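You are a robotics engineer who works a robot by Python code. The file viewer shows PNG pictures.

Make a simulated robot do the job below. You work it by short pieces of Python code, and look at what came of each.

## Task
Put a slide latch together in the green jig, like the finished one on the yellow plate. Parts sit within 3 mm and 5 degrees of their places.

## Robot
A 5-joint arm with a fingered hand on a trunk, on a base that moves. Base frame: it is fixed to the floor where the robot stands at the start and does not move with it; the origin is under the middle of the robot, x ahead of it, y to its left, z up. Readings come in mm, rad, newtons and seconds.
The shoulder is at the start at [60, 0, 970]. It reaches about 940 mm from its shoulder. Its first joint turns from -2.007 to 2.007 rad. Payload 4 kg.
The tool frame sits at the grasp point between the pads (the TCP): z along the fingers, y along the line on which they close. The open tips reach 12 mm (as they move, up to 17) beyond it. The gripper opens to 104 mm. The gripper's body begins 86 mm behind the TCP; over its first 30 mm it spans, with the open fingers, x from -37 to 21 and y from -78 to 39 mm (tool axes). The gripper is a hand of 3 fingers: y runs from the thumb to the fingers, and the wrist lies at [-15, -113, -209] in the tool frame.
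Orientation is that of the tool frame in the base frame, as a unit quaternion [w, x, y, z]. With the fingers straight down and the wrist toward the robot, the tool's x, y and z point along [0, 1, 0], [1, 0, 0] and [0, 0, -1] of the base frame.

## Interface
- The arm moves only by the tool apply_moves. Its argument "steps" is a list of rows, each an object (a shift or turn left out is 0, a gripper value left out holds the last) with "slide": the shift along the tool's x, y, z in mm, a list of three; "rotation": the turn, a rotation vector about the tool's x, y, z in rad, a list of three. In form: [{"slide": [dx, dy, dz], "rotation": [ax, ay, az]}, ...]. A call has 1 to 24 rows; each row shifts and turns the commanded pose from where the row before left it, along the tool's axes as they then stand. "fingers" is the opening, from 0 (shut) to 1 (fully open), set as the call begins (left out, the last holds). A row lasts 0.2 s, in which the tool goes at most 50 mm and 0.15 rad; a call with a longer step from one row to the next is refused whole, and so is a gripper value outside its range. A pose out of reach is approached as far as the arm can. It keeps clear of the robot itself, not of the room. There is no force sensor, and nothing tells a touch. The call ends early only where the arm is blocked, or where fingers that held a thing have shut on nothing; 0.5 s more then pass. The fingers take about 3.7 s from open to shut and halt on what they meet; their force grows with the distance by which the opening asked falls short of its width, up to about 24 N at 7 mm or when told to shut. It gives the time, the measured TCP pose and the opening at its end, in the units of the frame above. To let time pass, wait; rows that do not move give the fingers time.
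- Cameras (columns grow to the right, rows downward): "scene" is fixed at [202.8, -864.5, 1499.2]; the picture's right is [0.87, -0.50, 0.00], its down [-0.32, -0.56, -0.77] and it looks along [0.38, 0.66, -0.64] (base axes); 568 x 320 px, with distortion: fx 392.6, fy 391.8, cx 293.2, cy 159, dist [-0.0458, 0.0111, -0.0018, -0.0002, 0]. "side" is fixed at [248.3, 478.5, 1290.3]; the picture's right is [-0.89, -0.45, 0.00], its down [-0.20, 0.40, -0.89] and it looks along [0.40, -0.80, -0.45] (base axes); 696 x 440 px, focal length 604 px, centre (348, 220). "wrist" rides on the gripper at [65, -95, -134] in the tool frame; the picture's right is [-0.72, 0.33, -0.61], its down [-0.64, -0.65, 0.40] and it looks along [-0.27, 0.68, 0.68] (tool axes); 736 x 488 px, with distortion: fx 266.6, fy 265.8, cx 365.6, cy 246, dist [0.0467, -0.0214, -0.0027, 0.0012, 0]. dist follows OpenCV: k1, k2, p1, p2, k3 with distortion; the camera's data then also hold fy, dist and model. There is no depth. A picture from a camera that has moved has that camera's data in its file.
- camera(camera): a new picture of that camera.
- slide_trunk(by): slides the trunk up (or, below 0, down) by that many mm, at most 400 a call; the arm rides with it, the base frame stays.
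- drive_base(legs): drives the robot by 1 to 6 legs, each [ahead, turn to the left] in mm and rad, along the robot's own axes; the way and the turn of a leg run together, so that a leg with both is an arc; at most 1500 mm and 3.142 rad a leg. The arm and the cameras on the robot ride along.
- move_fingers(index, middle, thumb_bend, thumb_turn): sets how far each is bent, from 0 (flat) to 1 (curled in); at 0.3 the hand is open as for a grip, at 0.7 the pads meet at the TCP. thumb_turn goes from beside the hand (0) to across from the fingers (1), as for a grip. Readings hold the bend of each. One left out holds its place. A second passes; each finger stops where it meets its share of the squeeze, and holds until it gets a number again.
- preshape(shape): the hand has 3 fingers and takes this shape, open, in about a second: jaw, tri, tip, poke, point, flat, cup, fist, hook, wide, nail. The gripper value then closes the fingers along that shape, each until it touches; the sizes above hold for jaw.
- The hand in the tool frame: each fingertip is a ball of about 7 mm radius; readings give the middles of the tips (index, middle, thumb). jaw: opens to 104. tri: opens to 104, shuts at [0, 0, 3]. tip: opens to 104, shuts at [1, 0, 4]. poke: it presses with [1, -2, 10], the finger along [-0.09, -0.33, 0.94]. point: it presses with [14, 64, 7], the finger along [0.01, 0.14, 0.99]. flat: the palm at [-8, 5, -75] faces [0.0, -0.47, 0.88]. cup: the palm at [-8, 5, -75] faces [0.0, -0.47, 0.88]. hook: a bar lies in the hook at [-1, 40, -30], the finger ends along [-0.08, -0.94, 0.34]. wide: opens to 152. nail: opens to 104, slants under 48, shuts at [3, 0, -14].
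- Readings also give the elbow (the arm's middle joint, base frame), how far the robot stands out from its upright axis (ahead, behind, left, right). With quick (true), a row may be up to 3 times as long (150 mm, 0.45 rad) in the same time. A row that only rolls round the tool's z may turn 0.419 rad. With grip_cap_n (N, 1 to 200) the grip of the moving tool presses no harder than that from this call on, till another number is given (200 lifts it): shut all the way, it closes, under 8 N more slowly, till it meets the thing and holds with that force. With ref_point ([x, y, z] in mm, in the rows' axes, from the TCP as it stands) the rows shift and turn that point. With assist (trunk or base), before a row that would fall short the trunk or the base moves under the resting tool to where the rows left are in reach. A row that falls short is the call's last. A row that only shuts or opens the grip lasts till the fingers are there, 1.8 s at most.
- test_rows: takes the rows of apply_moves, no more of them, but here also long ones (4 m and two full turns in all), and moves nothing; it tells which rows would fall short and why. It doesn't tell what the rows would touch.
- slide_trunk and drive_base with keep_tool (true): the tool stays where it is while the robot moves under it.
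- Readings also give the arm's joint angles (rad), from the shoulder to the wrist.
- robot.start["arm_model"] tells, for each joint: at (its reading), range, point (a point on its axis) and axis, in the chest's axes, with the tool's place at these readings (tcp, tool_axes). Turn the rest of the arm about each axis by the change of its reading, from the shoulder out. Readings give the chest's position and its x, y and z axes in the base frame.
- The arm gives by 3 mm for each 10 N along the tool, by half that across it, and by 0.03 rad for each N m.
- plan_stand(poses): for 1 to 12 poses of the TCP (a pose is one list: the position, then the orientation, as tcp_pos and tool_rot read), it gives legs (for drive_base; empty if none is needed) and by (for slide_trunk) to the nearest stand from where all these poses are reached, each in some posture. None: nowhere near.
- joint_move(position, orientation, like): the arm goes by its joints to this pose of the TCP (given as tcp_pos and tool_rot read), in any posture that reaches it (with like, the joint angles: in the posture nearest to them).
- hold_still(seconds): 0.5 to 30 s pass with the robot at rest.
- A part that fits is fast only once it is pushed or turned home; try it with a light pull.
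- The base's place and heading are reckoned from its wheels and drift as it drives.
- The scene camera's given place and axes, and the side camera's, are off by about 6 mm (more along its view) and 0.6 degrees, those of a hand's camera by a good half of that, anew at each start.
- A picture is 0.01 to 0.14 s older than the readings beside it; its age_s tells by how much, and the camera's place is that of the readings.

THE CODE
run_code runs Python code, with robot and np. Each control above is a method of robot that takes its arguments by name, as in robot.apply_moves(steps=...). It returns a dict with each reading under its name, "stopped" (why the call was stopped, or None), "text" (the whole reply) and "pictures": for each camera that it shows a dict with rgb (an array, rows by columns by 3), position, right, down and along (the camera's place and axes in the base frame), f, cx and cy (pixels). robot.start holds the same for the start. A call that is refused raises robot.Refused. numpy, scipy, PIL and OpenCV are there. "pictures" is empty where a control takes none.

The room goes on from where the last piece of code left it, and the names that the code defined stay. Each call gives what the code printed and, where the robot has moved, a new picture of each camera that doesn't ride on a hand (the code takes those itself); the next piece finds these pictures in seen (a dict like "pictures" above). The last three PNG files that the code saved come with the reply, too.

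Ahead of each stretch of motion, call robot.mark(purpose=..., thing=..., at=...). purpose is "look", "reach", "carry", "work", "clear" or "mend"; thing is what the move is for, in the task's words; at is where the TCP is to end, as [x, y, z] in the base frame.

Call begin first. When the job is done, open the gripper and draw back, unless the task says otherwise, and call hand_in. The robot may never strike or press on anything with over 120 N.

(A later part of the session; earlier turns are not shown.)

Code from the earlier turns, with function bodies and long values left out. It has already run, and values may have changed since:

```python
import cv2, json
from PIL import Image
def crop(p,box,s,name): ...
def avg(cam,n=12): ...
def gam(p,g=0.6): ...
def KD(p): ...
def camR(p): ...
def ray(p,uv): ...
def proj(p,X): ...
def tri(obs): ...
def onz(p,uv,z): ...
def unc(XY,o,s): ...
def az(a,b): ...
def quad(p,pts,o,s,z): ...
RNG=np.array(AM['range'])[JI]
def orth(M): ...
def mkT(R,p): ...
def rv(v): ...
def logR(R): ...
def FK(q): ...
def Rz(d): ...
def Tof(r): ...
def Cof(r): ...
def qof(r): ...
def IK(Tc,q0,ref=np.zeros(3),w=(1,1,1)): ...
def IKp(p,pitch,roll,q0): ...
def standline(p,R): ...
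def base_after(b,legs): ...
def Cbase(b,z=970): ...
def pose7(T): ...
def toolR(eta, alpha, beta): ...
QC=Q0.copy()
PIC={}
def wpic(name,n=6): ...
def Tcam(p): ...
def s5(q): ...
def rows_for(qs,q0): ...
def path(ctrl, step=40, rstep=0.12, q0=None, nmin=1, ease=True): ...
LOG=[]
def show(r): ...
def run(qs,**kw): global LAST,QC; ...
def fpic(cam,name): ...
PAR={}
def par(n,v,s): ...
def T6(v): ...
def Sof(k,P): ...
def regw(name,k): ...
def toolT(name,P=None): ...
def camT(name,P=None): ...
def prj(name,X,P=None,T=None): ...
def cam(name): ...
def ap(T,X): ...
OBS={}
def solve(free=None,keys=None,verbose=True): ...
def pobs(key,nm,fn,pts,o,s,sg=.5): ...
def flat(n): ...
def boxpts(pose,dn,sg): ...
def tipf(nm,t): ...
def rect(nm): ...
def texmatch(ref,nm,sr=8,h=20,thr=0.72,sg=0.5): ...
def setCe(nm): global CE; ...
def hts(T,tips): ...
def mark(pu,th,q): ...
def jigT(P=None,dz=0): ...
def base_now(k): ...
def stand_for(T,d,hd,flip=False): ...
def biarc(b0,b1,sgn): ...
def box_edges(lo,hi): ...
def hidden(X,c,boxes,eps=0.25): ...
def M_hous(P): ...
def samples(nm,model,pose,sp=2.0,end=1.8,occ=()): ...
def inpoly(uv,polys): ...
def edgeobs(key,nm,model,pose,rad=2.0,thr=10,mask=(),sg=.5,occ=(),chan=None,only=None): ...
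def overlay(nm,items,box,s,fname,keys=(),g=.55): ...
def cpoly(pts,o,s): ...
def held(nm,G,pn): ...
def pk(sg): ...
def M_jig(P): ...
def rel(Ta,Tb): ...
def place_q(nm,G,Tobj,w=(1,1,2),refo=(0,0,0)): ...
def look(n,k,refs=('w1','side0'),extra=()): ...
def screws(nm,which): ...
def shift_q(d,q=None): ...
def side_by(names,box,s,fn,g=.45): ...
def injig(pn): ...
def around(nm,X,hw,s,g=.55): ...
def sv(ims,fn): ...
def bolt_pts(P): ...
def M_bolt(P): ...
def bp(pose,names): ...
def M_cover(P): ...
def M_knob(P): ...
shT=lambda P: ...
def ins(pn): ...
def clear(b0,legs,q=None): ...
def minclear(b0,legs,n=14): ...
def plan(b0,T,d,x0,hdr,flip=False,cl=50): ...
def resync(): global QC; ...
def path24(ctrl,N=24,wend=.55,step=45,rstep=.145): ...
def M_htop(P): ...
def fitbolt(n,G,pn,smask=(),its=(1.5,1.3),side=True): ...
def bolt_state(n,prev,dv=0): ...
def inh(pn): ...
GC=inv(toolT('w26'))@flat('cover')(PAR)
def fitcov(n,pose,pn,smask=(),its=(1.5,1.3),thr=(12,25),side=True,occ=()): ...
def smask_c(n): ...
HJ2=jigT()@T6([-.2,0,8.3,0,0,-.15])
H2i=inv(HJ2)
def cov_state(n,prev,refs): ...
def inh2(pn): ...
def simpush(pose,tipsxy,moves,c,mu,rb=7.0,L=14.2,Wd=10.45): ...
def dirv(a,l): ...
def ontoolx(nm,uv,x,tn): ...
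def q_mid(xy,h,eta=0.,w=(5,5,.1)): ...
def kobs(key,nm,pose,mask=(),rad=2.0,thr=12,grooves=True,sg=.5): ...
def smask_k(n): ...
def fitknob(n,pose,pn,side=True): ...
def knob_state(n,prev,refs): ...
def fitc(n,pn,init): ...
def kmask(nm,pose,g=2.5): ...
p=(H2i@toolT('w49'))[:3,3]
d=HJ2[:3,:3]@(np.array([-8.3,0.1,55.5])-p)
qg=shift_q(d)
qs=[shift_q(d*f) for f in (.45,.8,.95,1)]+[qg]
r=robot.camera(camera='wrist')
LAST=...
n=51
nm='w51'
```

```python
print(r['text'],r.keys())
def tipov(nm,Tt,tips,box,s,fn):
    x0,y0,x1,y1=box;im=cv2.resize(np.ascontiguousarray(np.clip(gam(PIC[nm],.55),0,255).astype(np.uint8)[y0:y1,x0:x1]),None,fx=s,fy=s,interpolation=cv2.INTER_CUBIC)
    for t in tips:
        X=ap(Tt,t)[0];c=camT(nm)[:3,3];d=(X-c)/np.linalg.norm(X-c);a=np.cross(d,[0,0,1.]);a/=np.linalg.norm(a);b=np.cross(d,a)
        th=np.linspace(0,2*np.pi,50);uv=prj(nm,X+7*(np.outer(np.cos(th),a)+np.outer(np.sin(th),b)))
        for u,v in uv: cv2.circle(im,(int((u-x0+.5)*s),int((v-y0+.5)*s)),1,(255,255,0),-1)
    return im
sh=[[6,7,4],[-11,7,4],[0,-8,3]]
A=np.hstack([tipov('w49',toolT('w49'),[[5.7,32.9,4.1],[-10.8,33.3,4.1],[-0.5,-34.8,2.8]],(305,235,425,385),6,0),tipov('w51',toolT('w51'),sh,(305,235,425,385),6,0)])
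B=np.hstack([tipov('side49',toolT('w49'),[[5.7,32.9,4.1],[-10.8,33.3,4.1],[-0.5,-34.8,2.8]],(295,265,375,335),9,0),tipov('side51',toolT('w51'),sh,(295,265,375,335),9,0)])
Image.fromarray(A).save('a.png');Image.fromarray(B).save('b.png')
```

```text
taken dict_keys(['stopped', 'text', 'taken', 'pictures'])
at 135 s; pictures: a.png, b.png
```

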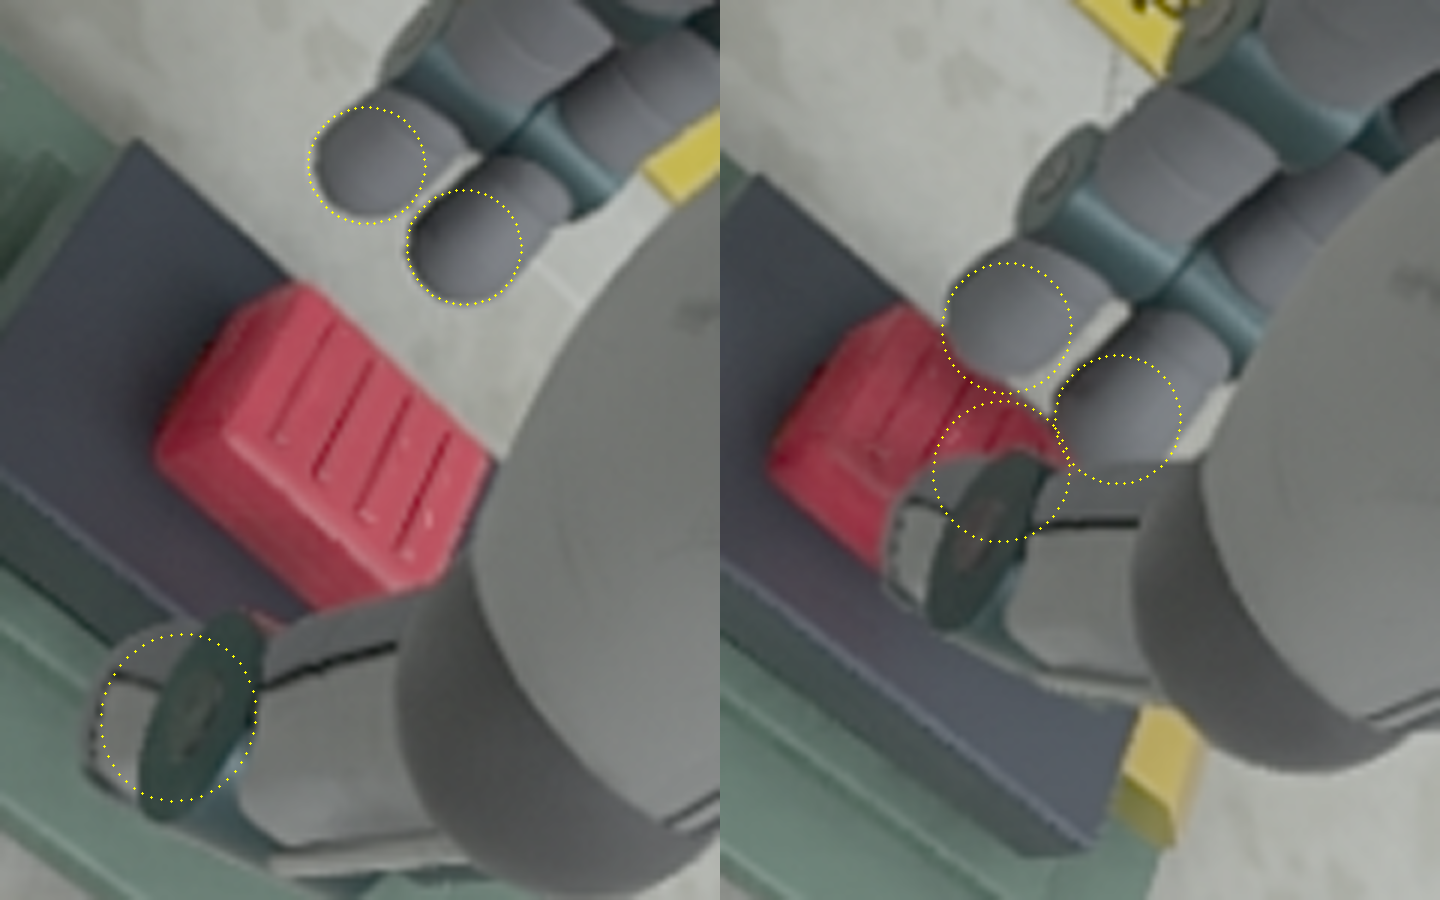

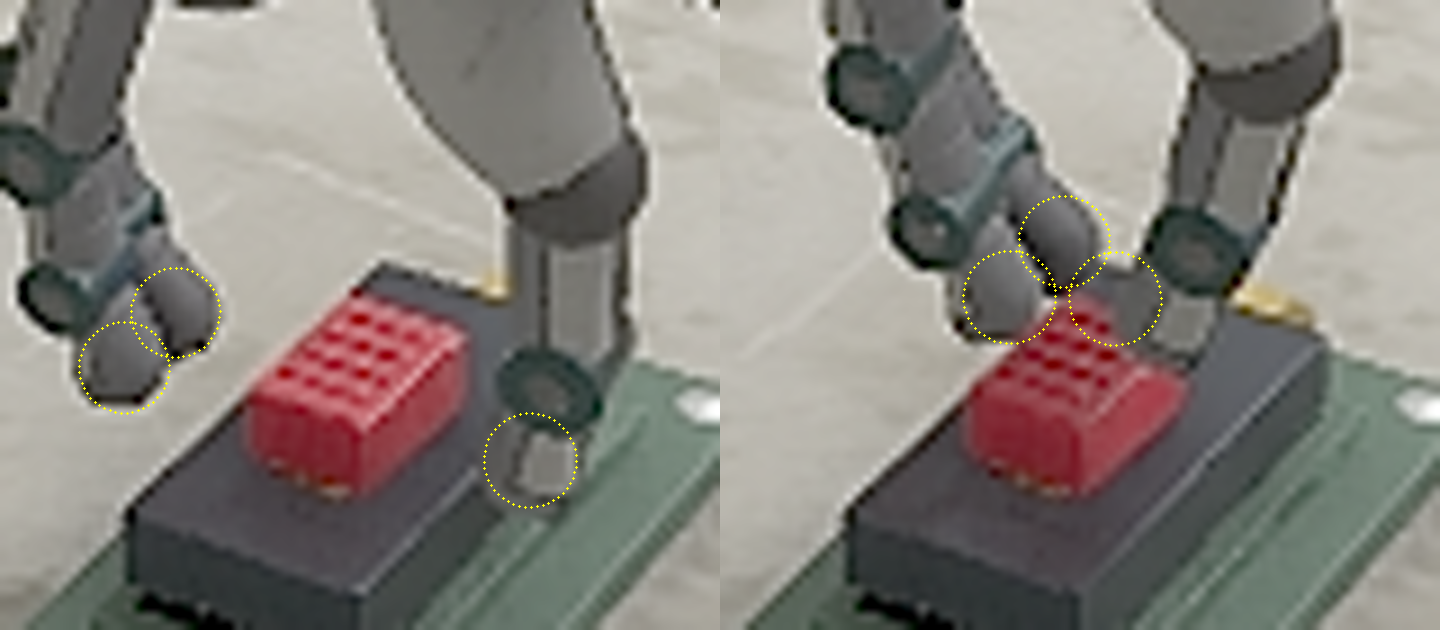

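```python
r=robot.hold_still(seconds=0.5);LAST=r;show(r)
```

```text
stopped None t 135.5 tcp [571.5, -127.2, 824.0] meas-cmd [-1.1  -1.99  0.57] [-0.15 -0.2   0.17] dq mrad [  4.08   4.17   4.17 -10.84  -7.27] 
 gap 0.1 [0.7, 0.71, 0.7, 1.0] [[5.9, 3.6, 3.4], [-10.7, 2.9, 3.6], [0.2, -8.1, 3.8]]
at 136 s; pictures: scene, side
```

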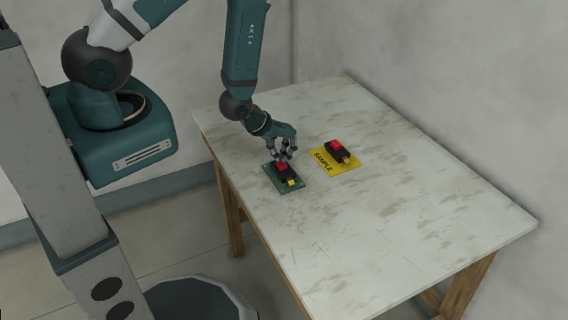

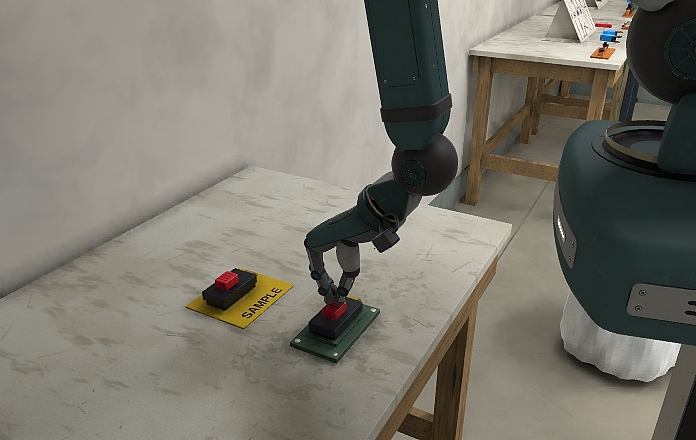

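```python
setCe('w51');p=(H2i@toolT('w51'))[:3,3];print('tcp in housing',p)
g=lambda z: shift_q(HJ2[:3,:3]@(np.array([-8.2,1.6,z])-p))
qs=[g(z) for z in (52.5,49.5,46.5,43.5,40.5,38,36)]
mark('work','red knob',qs[-1]);r=run(qs)
n=52;look(n,7,('w49','w51'));nm='w52';screws(nm,[0,1]);solve(['N'+nm],[k for k in OBS if OBS[k][0]==nm],verbose=False)
print('tcp',(H2i@toolT(nm))[:3,3],'tips',ap(H2i@toolT(nm),np.array(LAST['fingertips'])))
overlay(nm,[(M_knob,inh2('k49')),(M_cover,inh2('cj'))],(265,250,405,390),7,'a.png',g=.55)
overlay('side%d'%n,[(M_knob,inh2('k49')),(M_cover,inh2('cj'))],(300,265,375,345),12,'b.png',g=.55)
```

```text
tcp in housing [-7.75 -0.09 55.37]
stopped None t 137.4 tcp [571.2, -126.8, 817.7] meas-cmd [-0.2  -1.31 11.17] [-0.23  0.2  -0.08] dq mrad [  3.5  -46.95  24.4   28.05  -4.27] 
 gap 0.1 [0.71, 0.72, 0.71, 1.0] [[6.6, -0.3, 3.0], [-10.5, 1.7, 2.7], [-0.8, -4.2, 1.9]]
w49 w52 72 of 72 [-1.05 -0.97] [0.7  0.63]
w51 w52 90 of 90 [-1.08 -0.99] [0.7  0.69]
Nw52 [ 0.27 -0.34 -0.75 -0.01  0.1  -0.12] +- [0.09 0.06 0.09 0.02 0.02 0.01]
{'x_w49_w52': 0.06, 'x_w51_w52': 0.06}
screw resid [[ 0.05 -0.02]
 [-0.02  0.14]]
tcp [-8.9  -0.43 50.19] tips [[-15.48  -0.84  47.16]
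 [  1.58   1.45  47.54]
 [ -8.02  -4.61  48.3 ]]
at 138 s; pictures: scene, side, a.png, b.png
```

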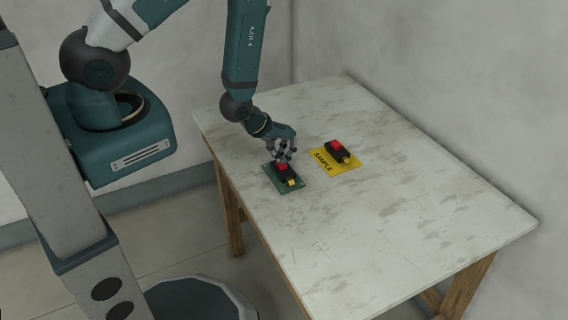

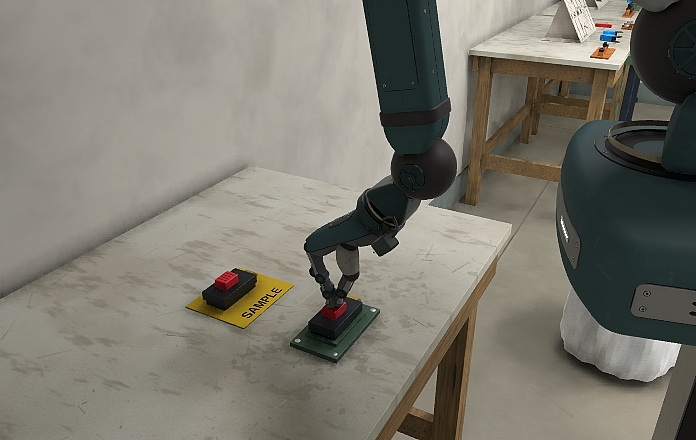

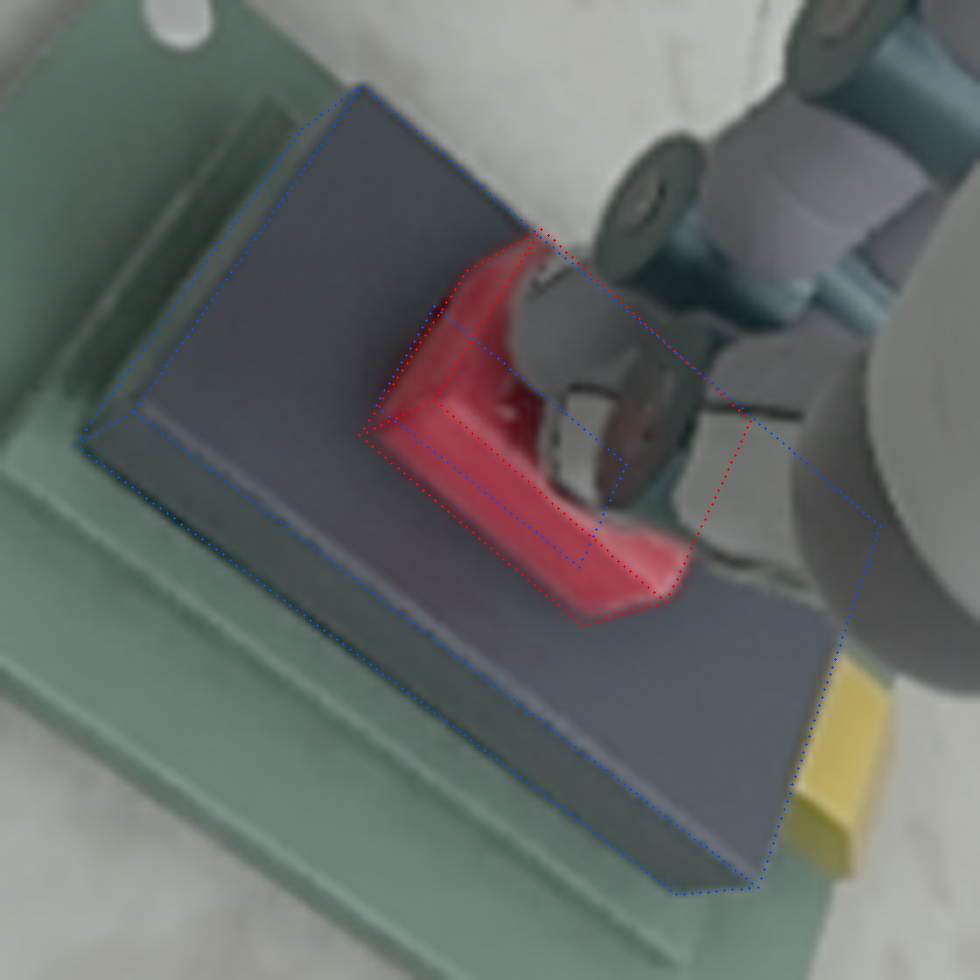

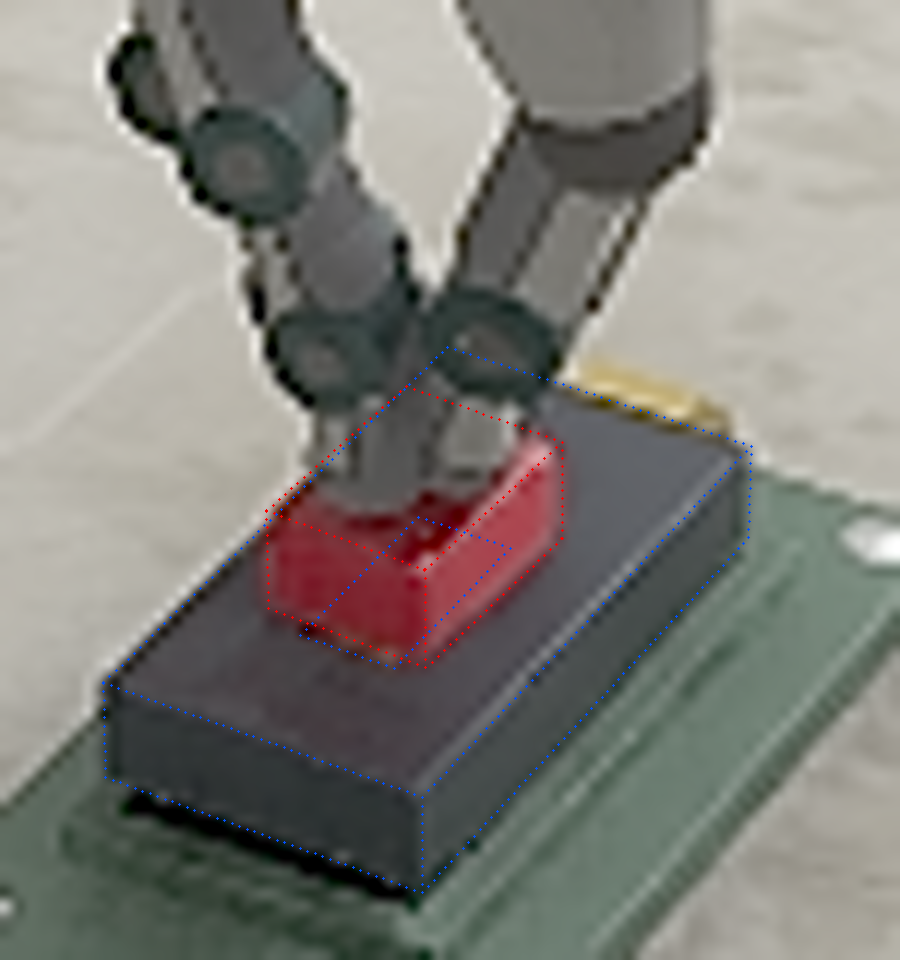

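```python
setCe('w51')
qg=shift_q([75,15,150]);print(qg,RNG[2])
qs=path([s5(shift_q([0,0,55])),s5(qg)],step=42)
print(np.round([q[2] for q in qs],3), [np.round(FK(q)[:3,3]-FK(QC)[:3,3]) for q in qs])
assert max(q[2] for q in qs)<2.55
mark('clear','slide latch',qg);r=run(qs,fingers=1.0,grip_cap_n=200)
r=robot.hold_still(seconds=2.0);LAST=r;show(r)
n=53;look(n,7,('w51','w42'));nm='w53'
try:
    screws(nm,[0,1]);solve(['N'+nm],[k for k in OBS if OBS[k][0]==nm],verbose=False)
except Exception as e: print(e)
Image.fromarray(np.clip(gam(PIC[nm],.6),0,255).astype(np.uint8)).resize((1472,976),Image.BICUBIC).save('a.png')
side_by(['side53'],(175,245,395,370),6,'b.png',g=.6)
side_by(['scene53'],(255,125,370,200),12,'c.png',g=.6)
```

```text
[ 0.19  0.42  2.39 -0.32 -0.  ] [0.03 2.57]
[2.48 2.5  2.49 2.46 2.42 2.39] [array([ 1., -0., 15.]), array([10., -0., 45.]), array([28., -1., 80.]), array([ 49.,  -1., 113.]), array([ 67.,  -1., 138.]), array([ 77.,  -1., 150.])]
stopped None t 139.2 tcp [649.5, -111.0, 956.6] meas-cmd [ 0.59 -1.52  2.13] [-0.31 -0.05  0.26] dq mrad [ 2.14 -3.58  1.59  1.49 -9.27] 
 gap 98.3 [0.3, 0.3, 0.34, 0.97] [[6.3, 59.2, 2.9], [-11.1, 58.4, 3.8], [-0.1, -60.0, 1.3]]
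stopped None t 141.2 tcp [648.5, -110.4, 956.6] meas-cmd [-0.44 -0.92  2.08] [-0.31 -0.04  0.26] dq mrad [ 2.14 -0.58  1.59 -1.51 -9.27] 
 gap 98.3 [0.3, 0.3, 0.34, 0.97] [[6.3, 59.2, 2.9], [-11.1, 58.4, 3.8], [-0.1, -60.0, 1.3]]
w51 w53 63 of 63 [ 0.94 -0.31] [0.52 0.33]
w42 w53 68 of 68 [ 1.   -0.29] [0.48 0.34]
Nw53 [ 0.1   0.29  0.65  0.06 -0.02 -0.13] +- [0.24 0.18 0.23 0.05 0.05 0.03]
{'x_w51_w53': 0.07, 'x_w42_w53': 0.07}
screw resid [[-0.06  0.5 ]
 [ 0.05  0.41]]
at 141 s; pictures: scene, side, a.png, b.png, c.png
```

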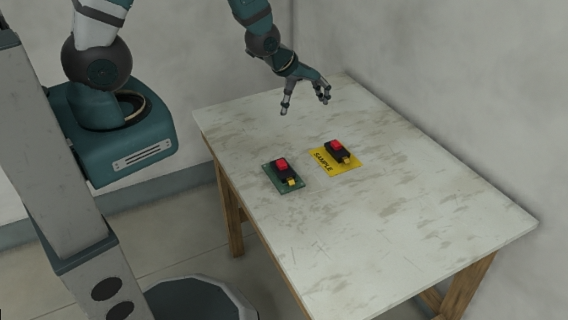

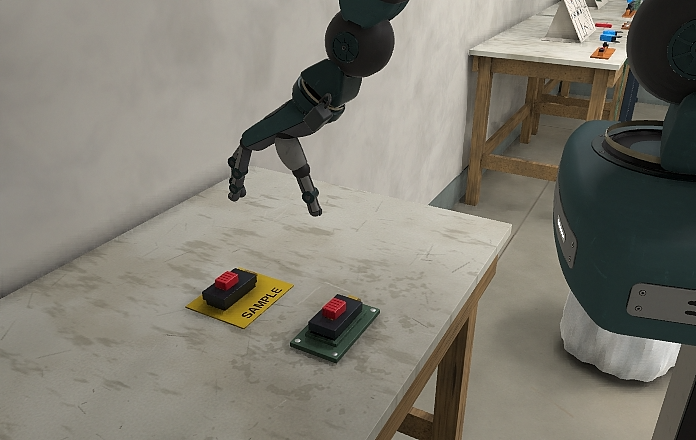

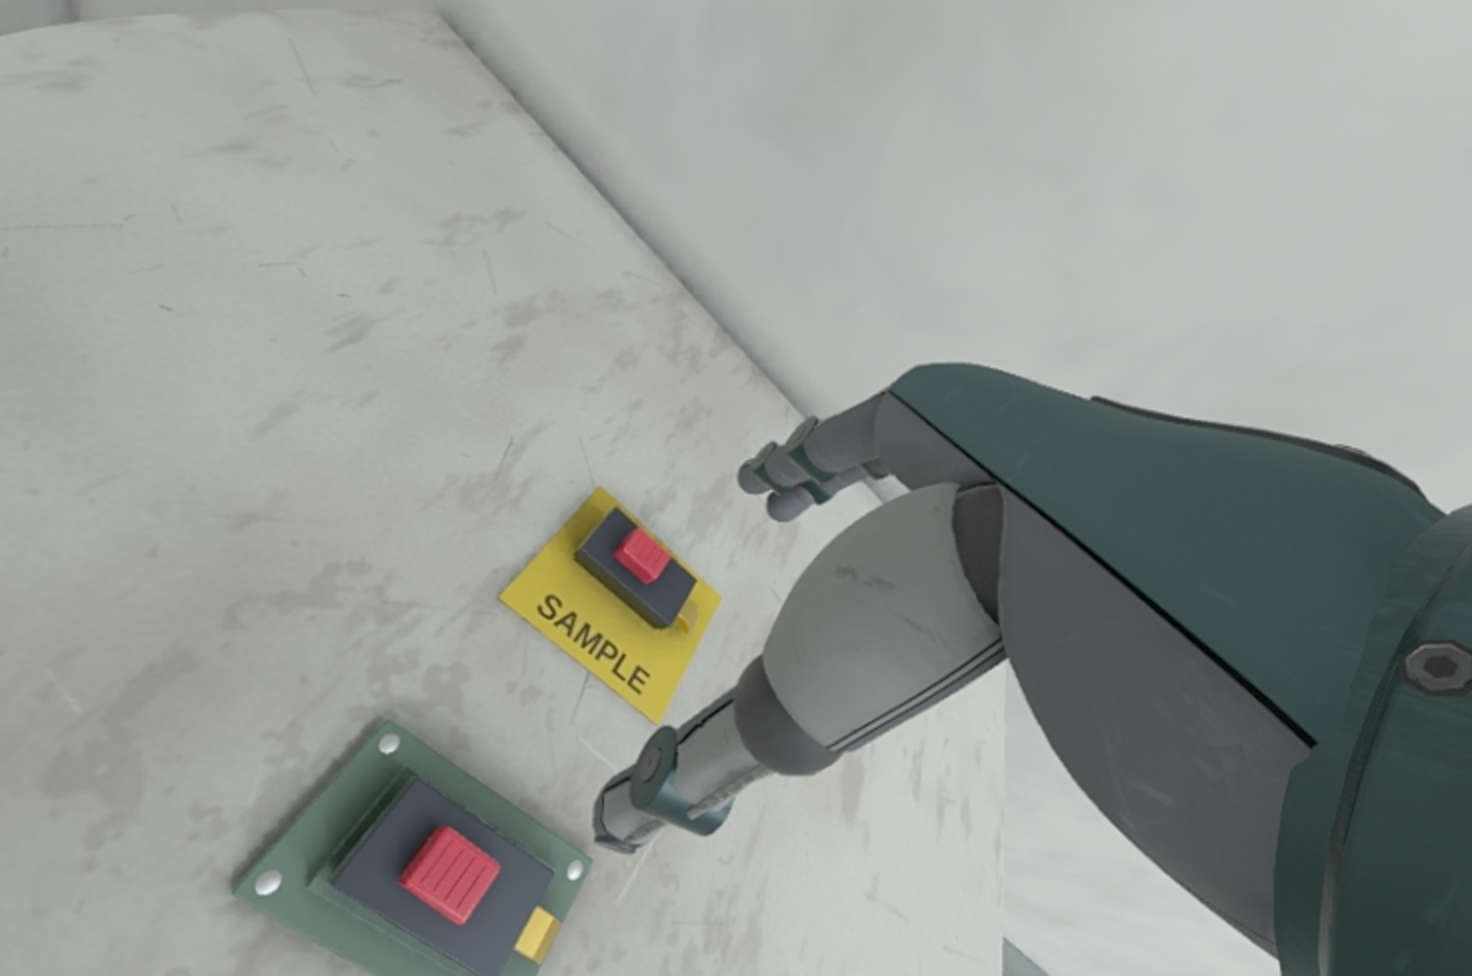

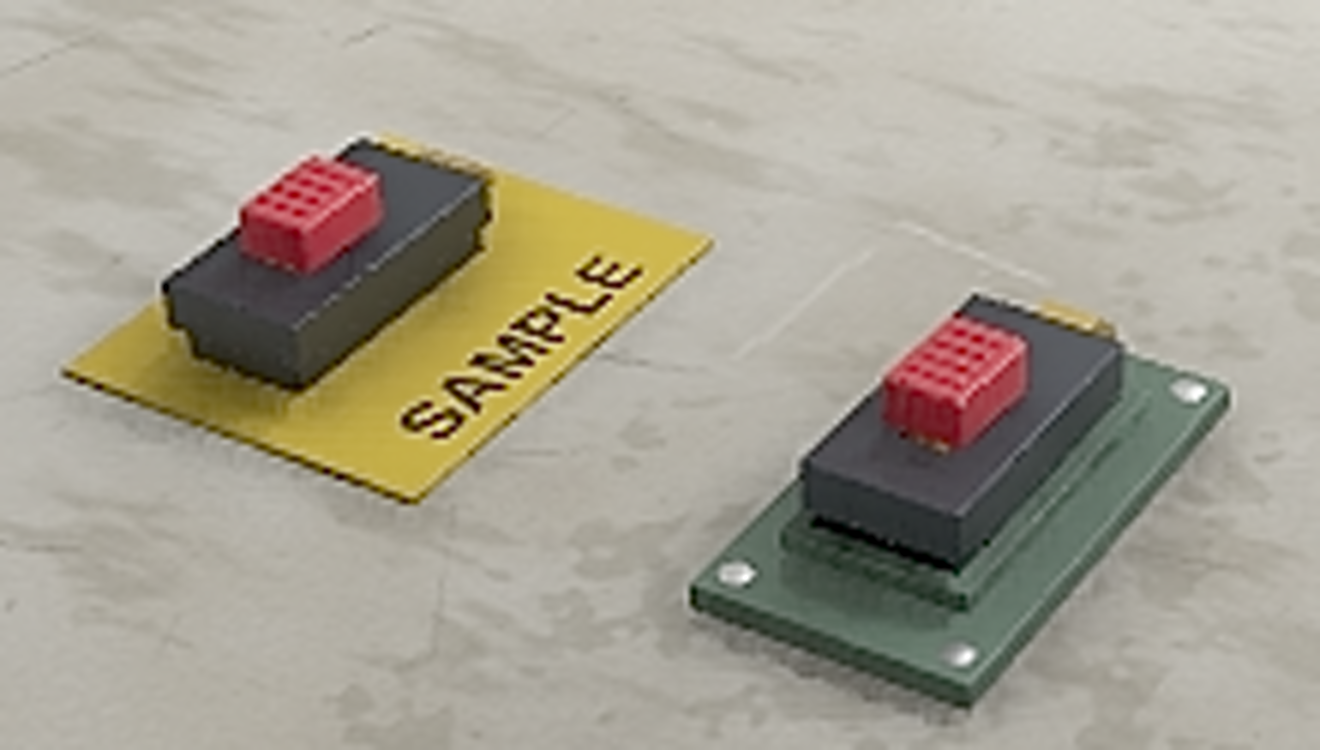

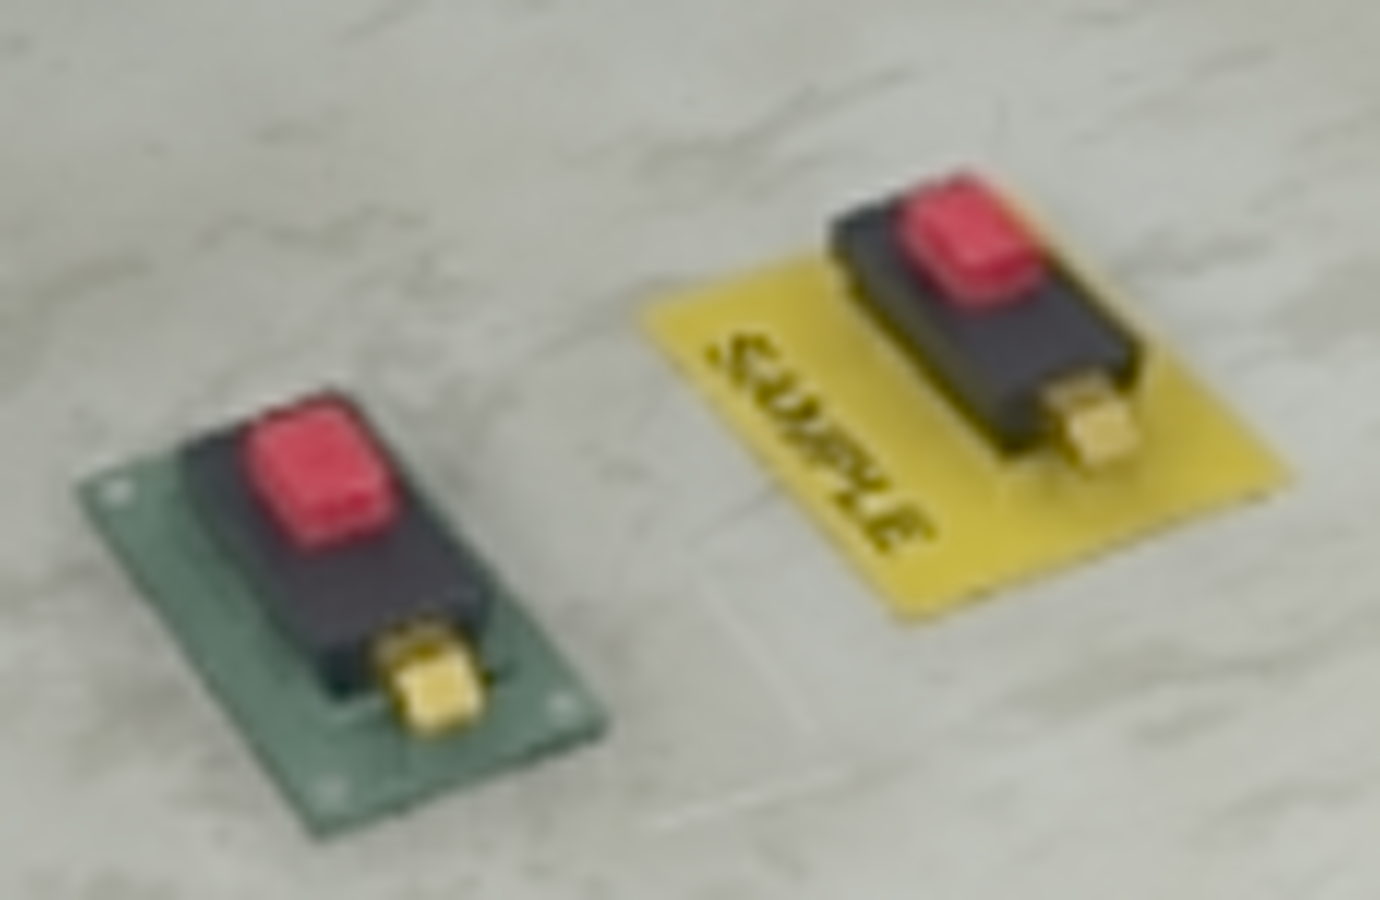

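```python
par('k53',PAR['k49'],[2,2,2,2,2,3])
for it in range(3):
    ks=kobs('K53','w53',inh2('k53'),())+kobs('Ks53','side53',inh2('k53'),(),grooves=False,rad=1.5,thr=25)+kobs('Kc53','scene53',inh2('k53'),(),grooves=False,rad=1.5,thr=25)
    solve(['k53'],ks,verbose=it==2)
overlay('w53',[(M_knob,inh2('k53')),(M_cover,inh2('cj')),(M_bolt,inh('bj'))],(140,365,305,488),7,'a.png',g=.55)
overlay('side53',[(M_knob,inh2('k53')),(M_cover,inh2('cj')),(M_knob,ins('sk2')),(M_cover,ins('sc'))],(180,255,385,365),7,'b.png',g=.55)
d=np.abs(PIC['side53']['rgb'].astype(float)/PIC['side53']['rgb'][380:430,100:300].mean()-PIC['side0']['rgb'].astype(float)/PIC['side0']['rgb'][380:430,100:300].mean())
Image.fromarray(np.hstack([PIC['side0']['rgb'].astype(np.uint8),PIC['side53']['rgb'].astype(np.uint8)])).save('c.png')
```

```text
k53 [-6.32  0.11 24.73 -1.88 -1.03 -2.8 ] +- [0.13 0.07 0.19 0.56 0.54 0.3 ]
{'K53': 0.44, 'K53g': 0.14, 'Ks53': 0.18, 'Kc53': 0.11}
at 141 s; pictures: a.png, b.png, c.png
```

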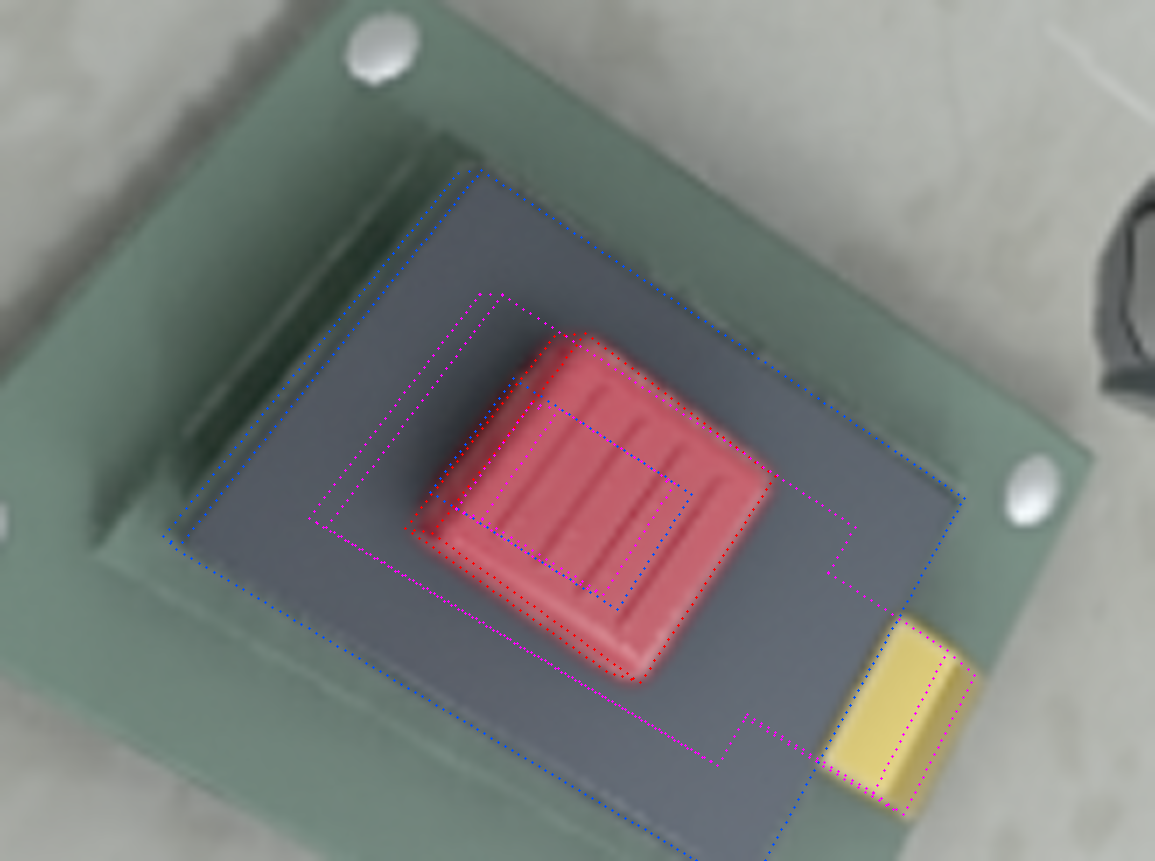

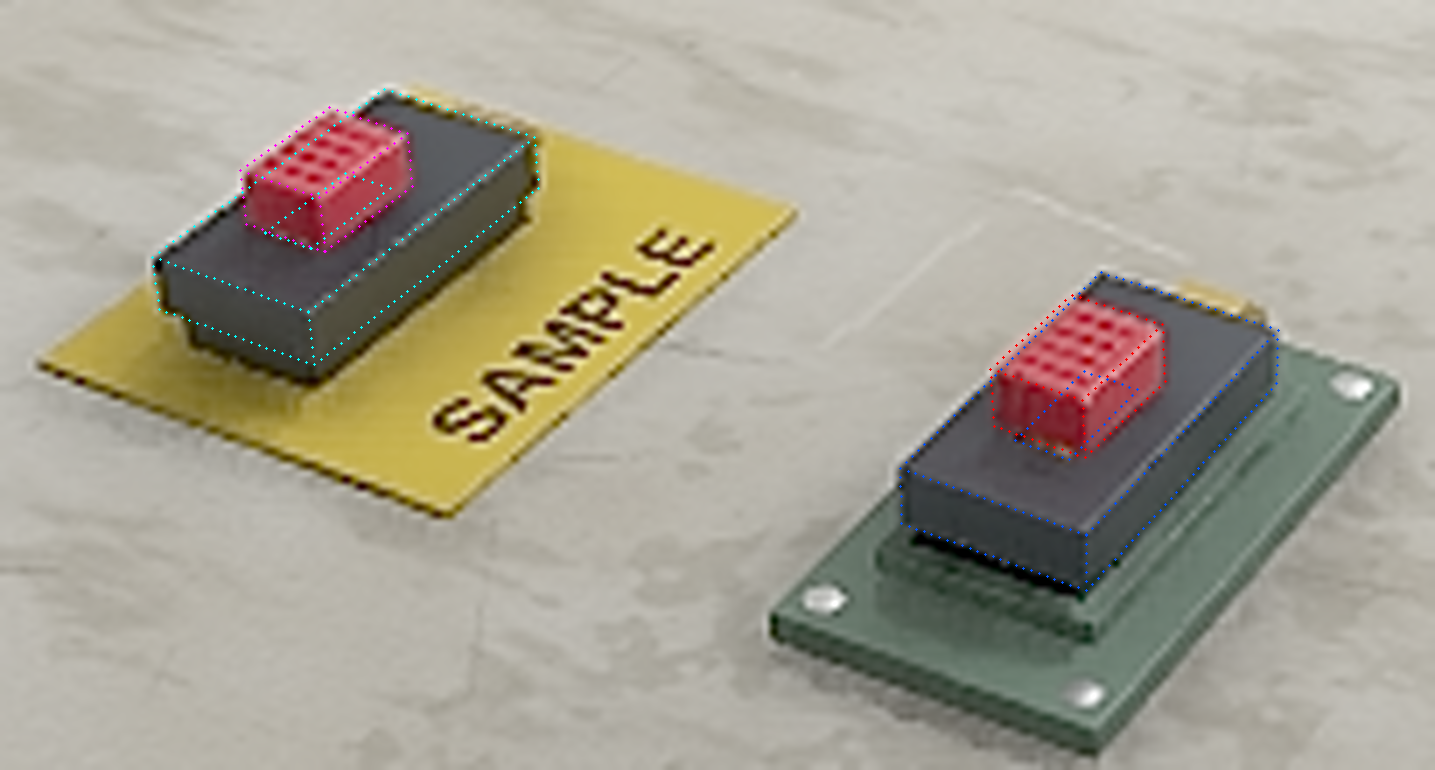

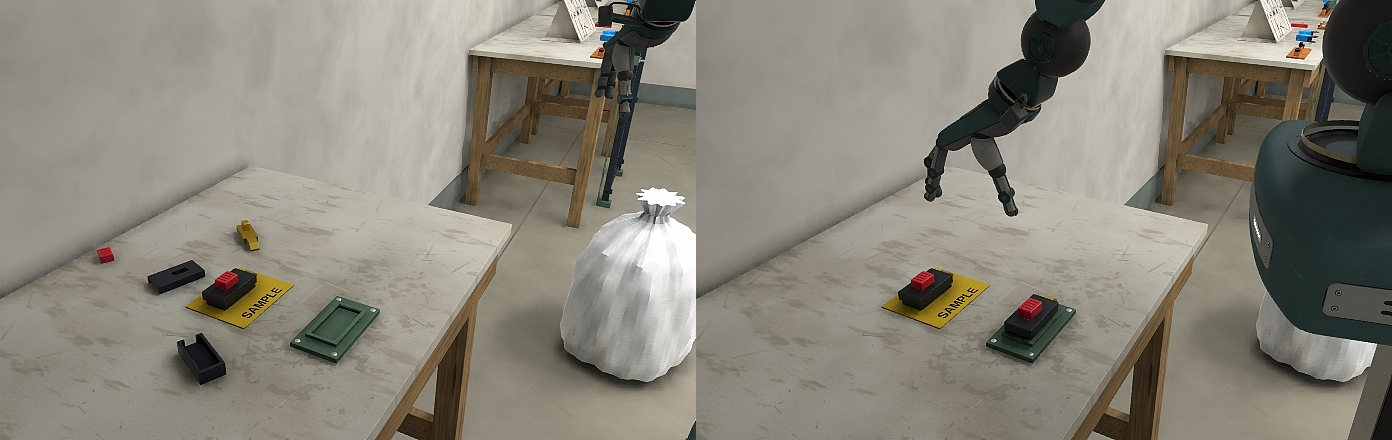

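Request:
hand_in()

```text
Handed in.
```

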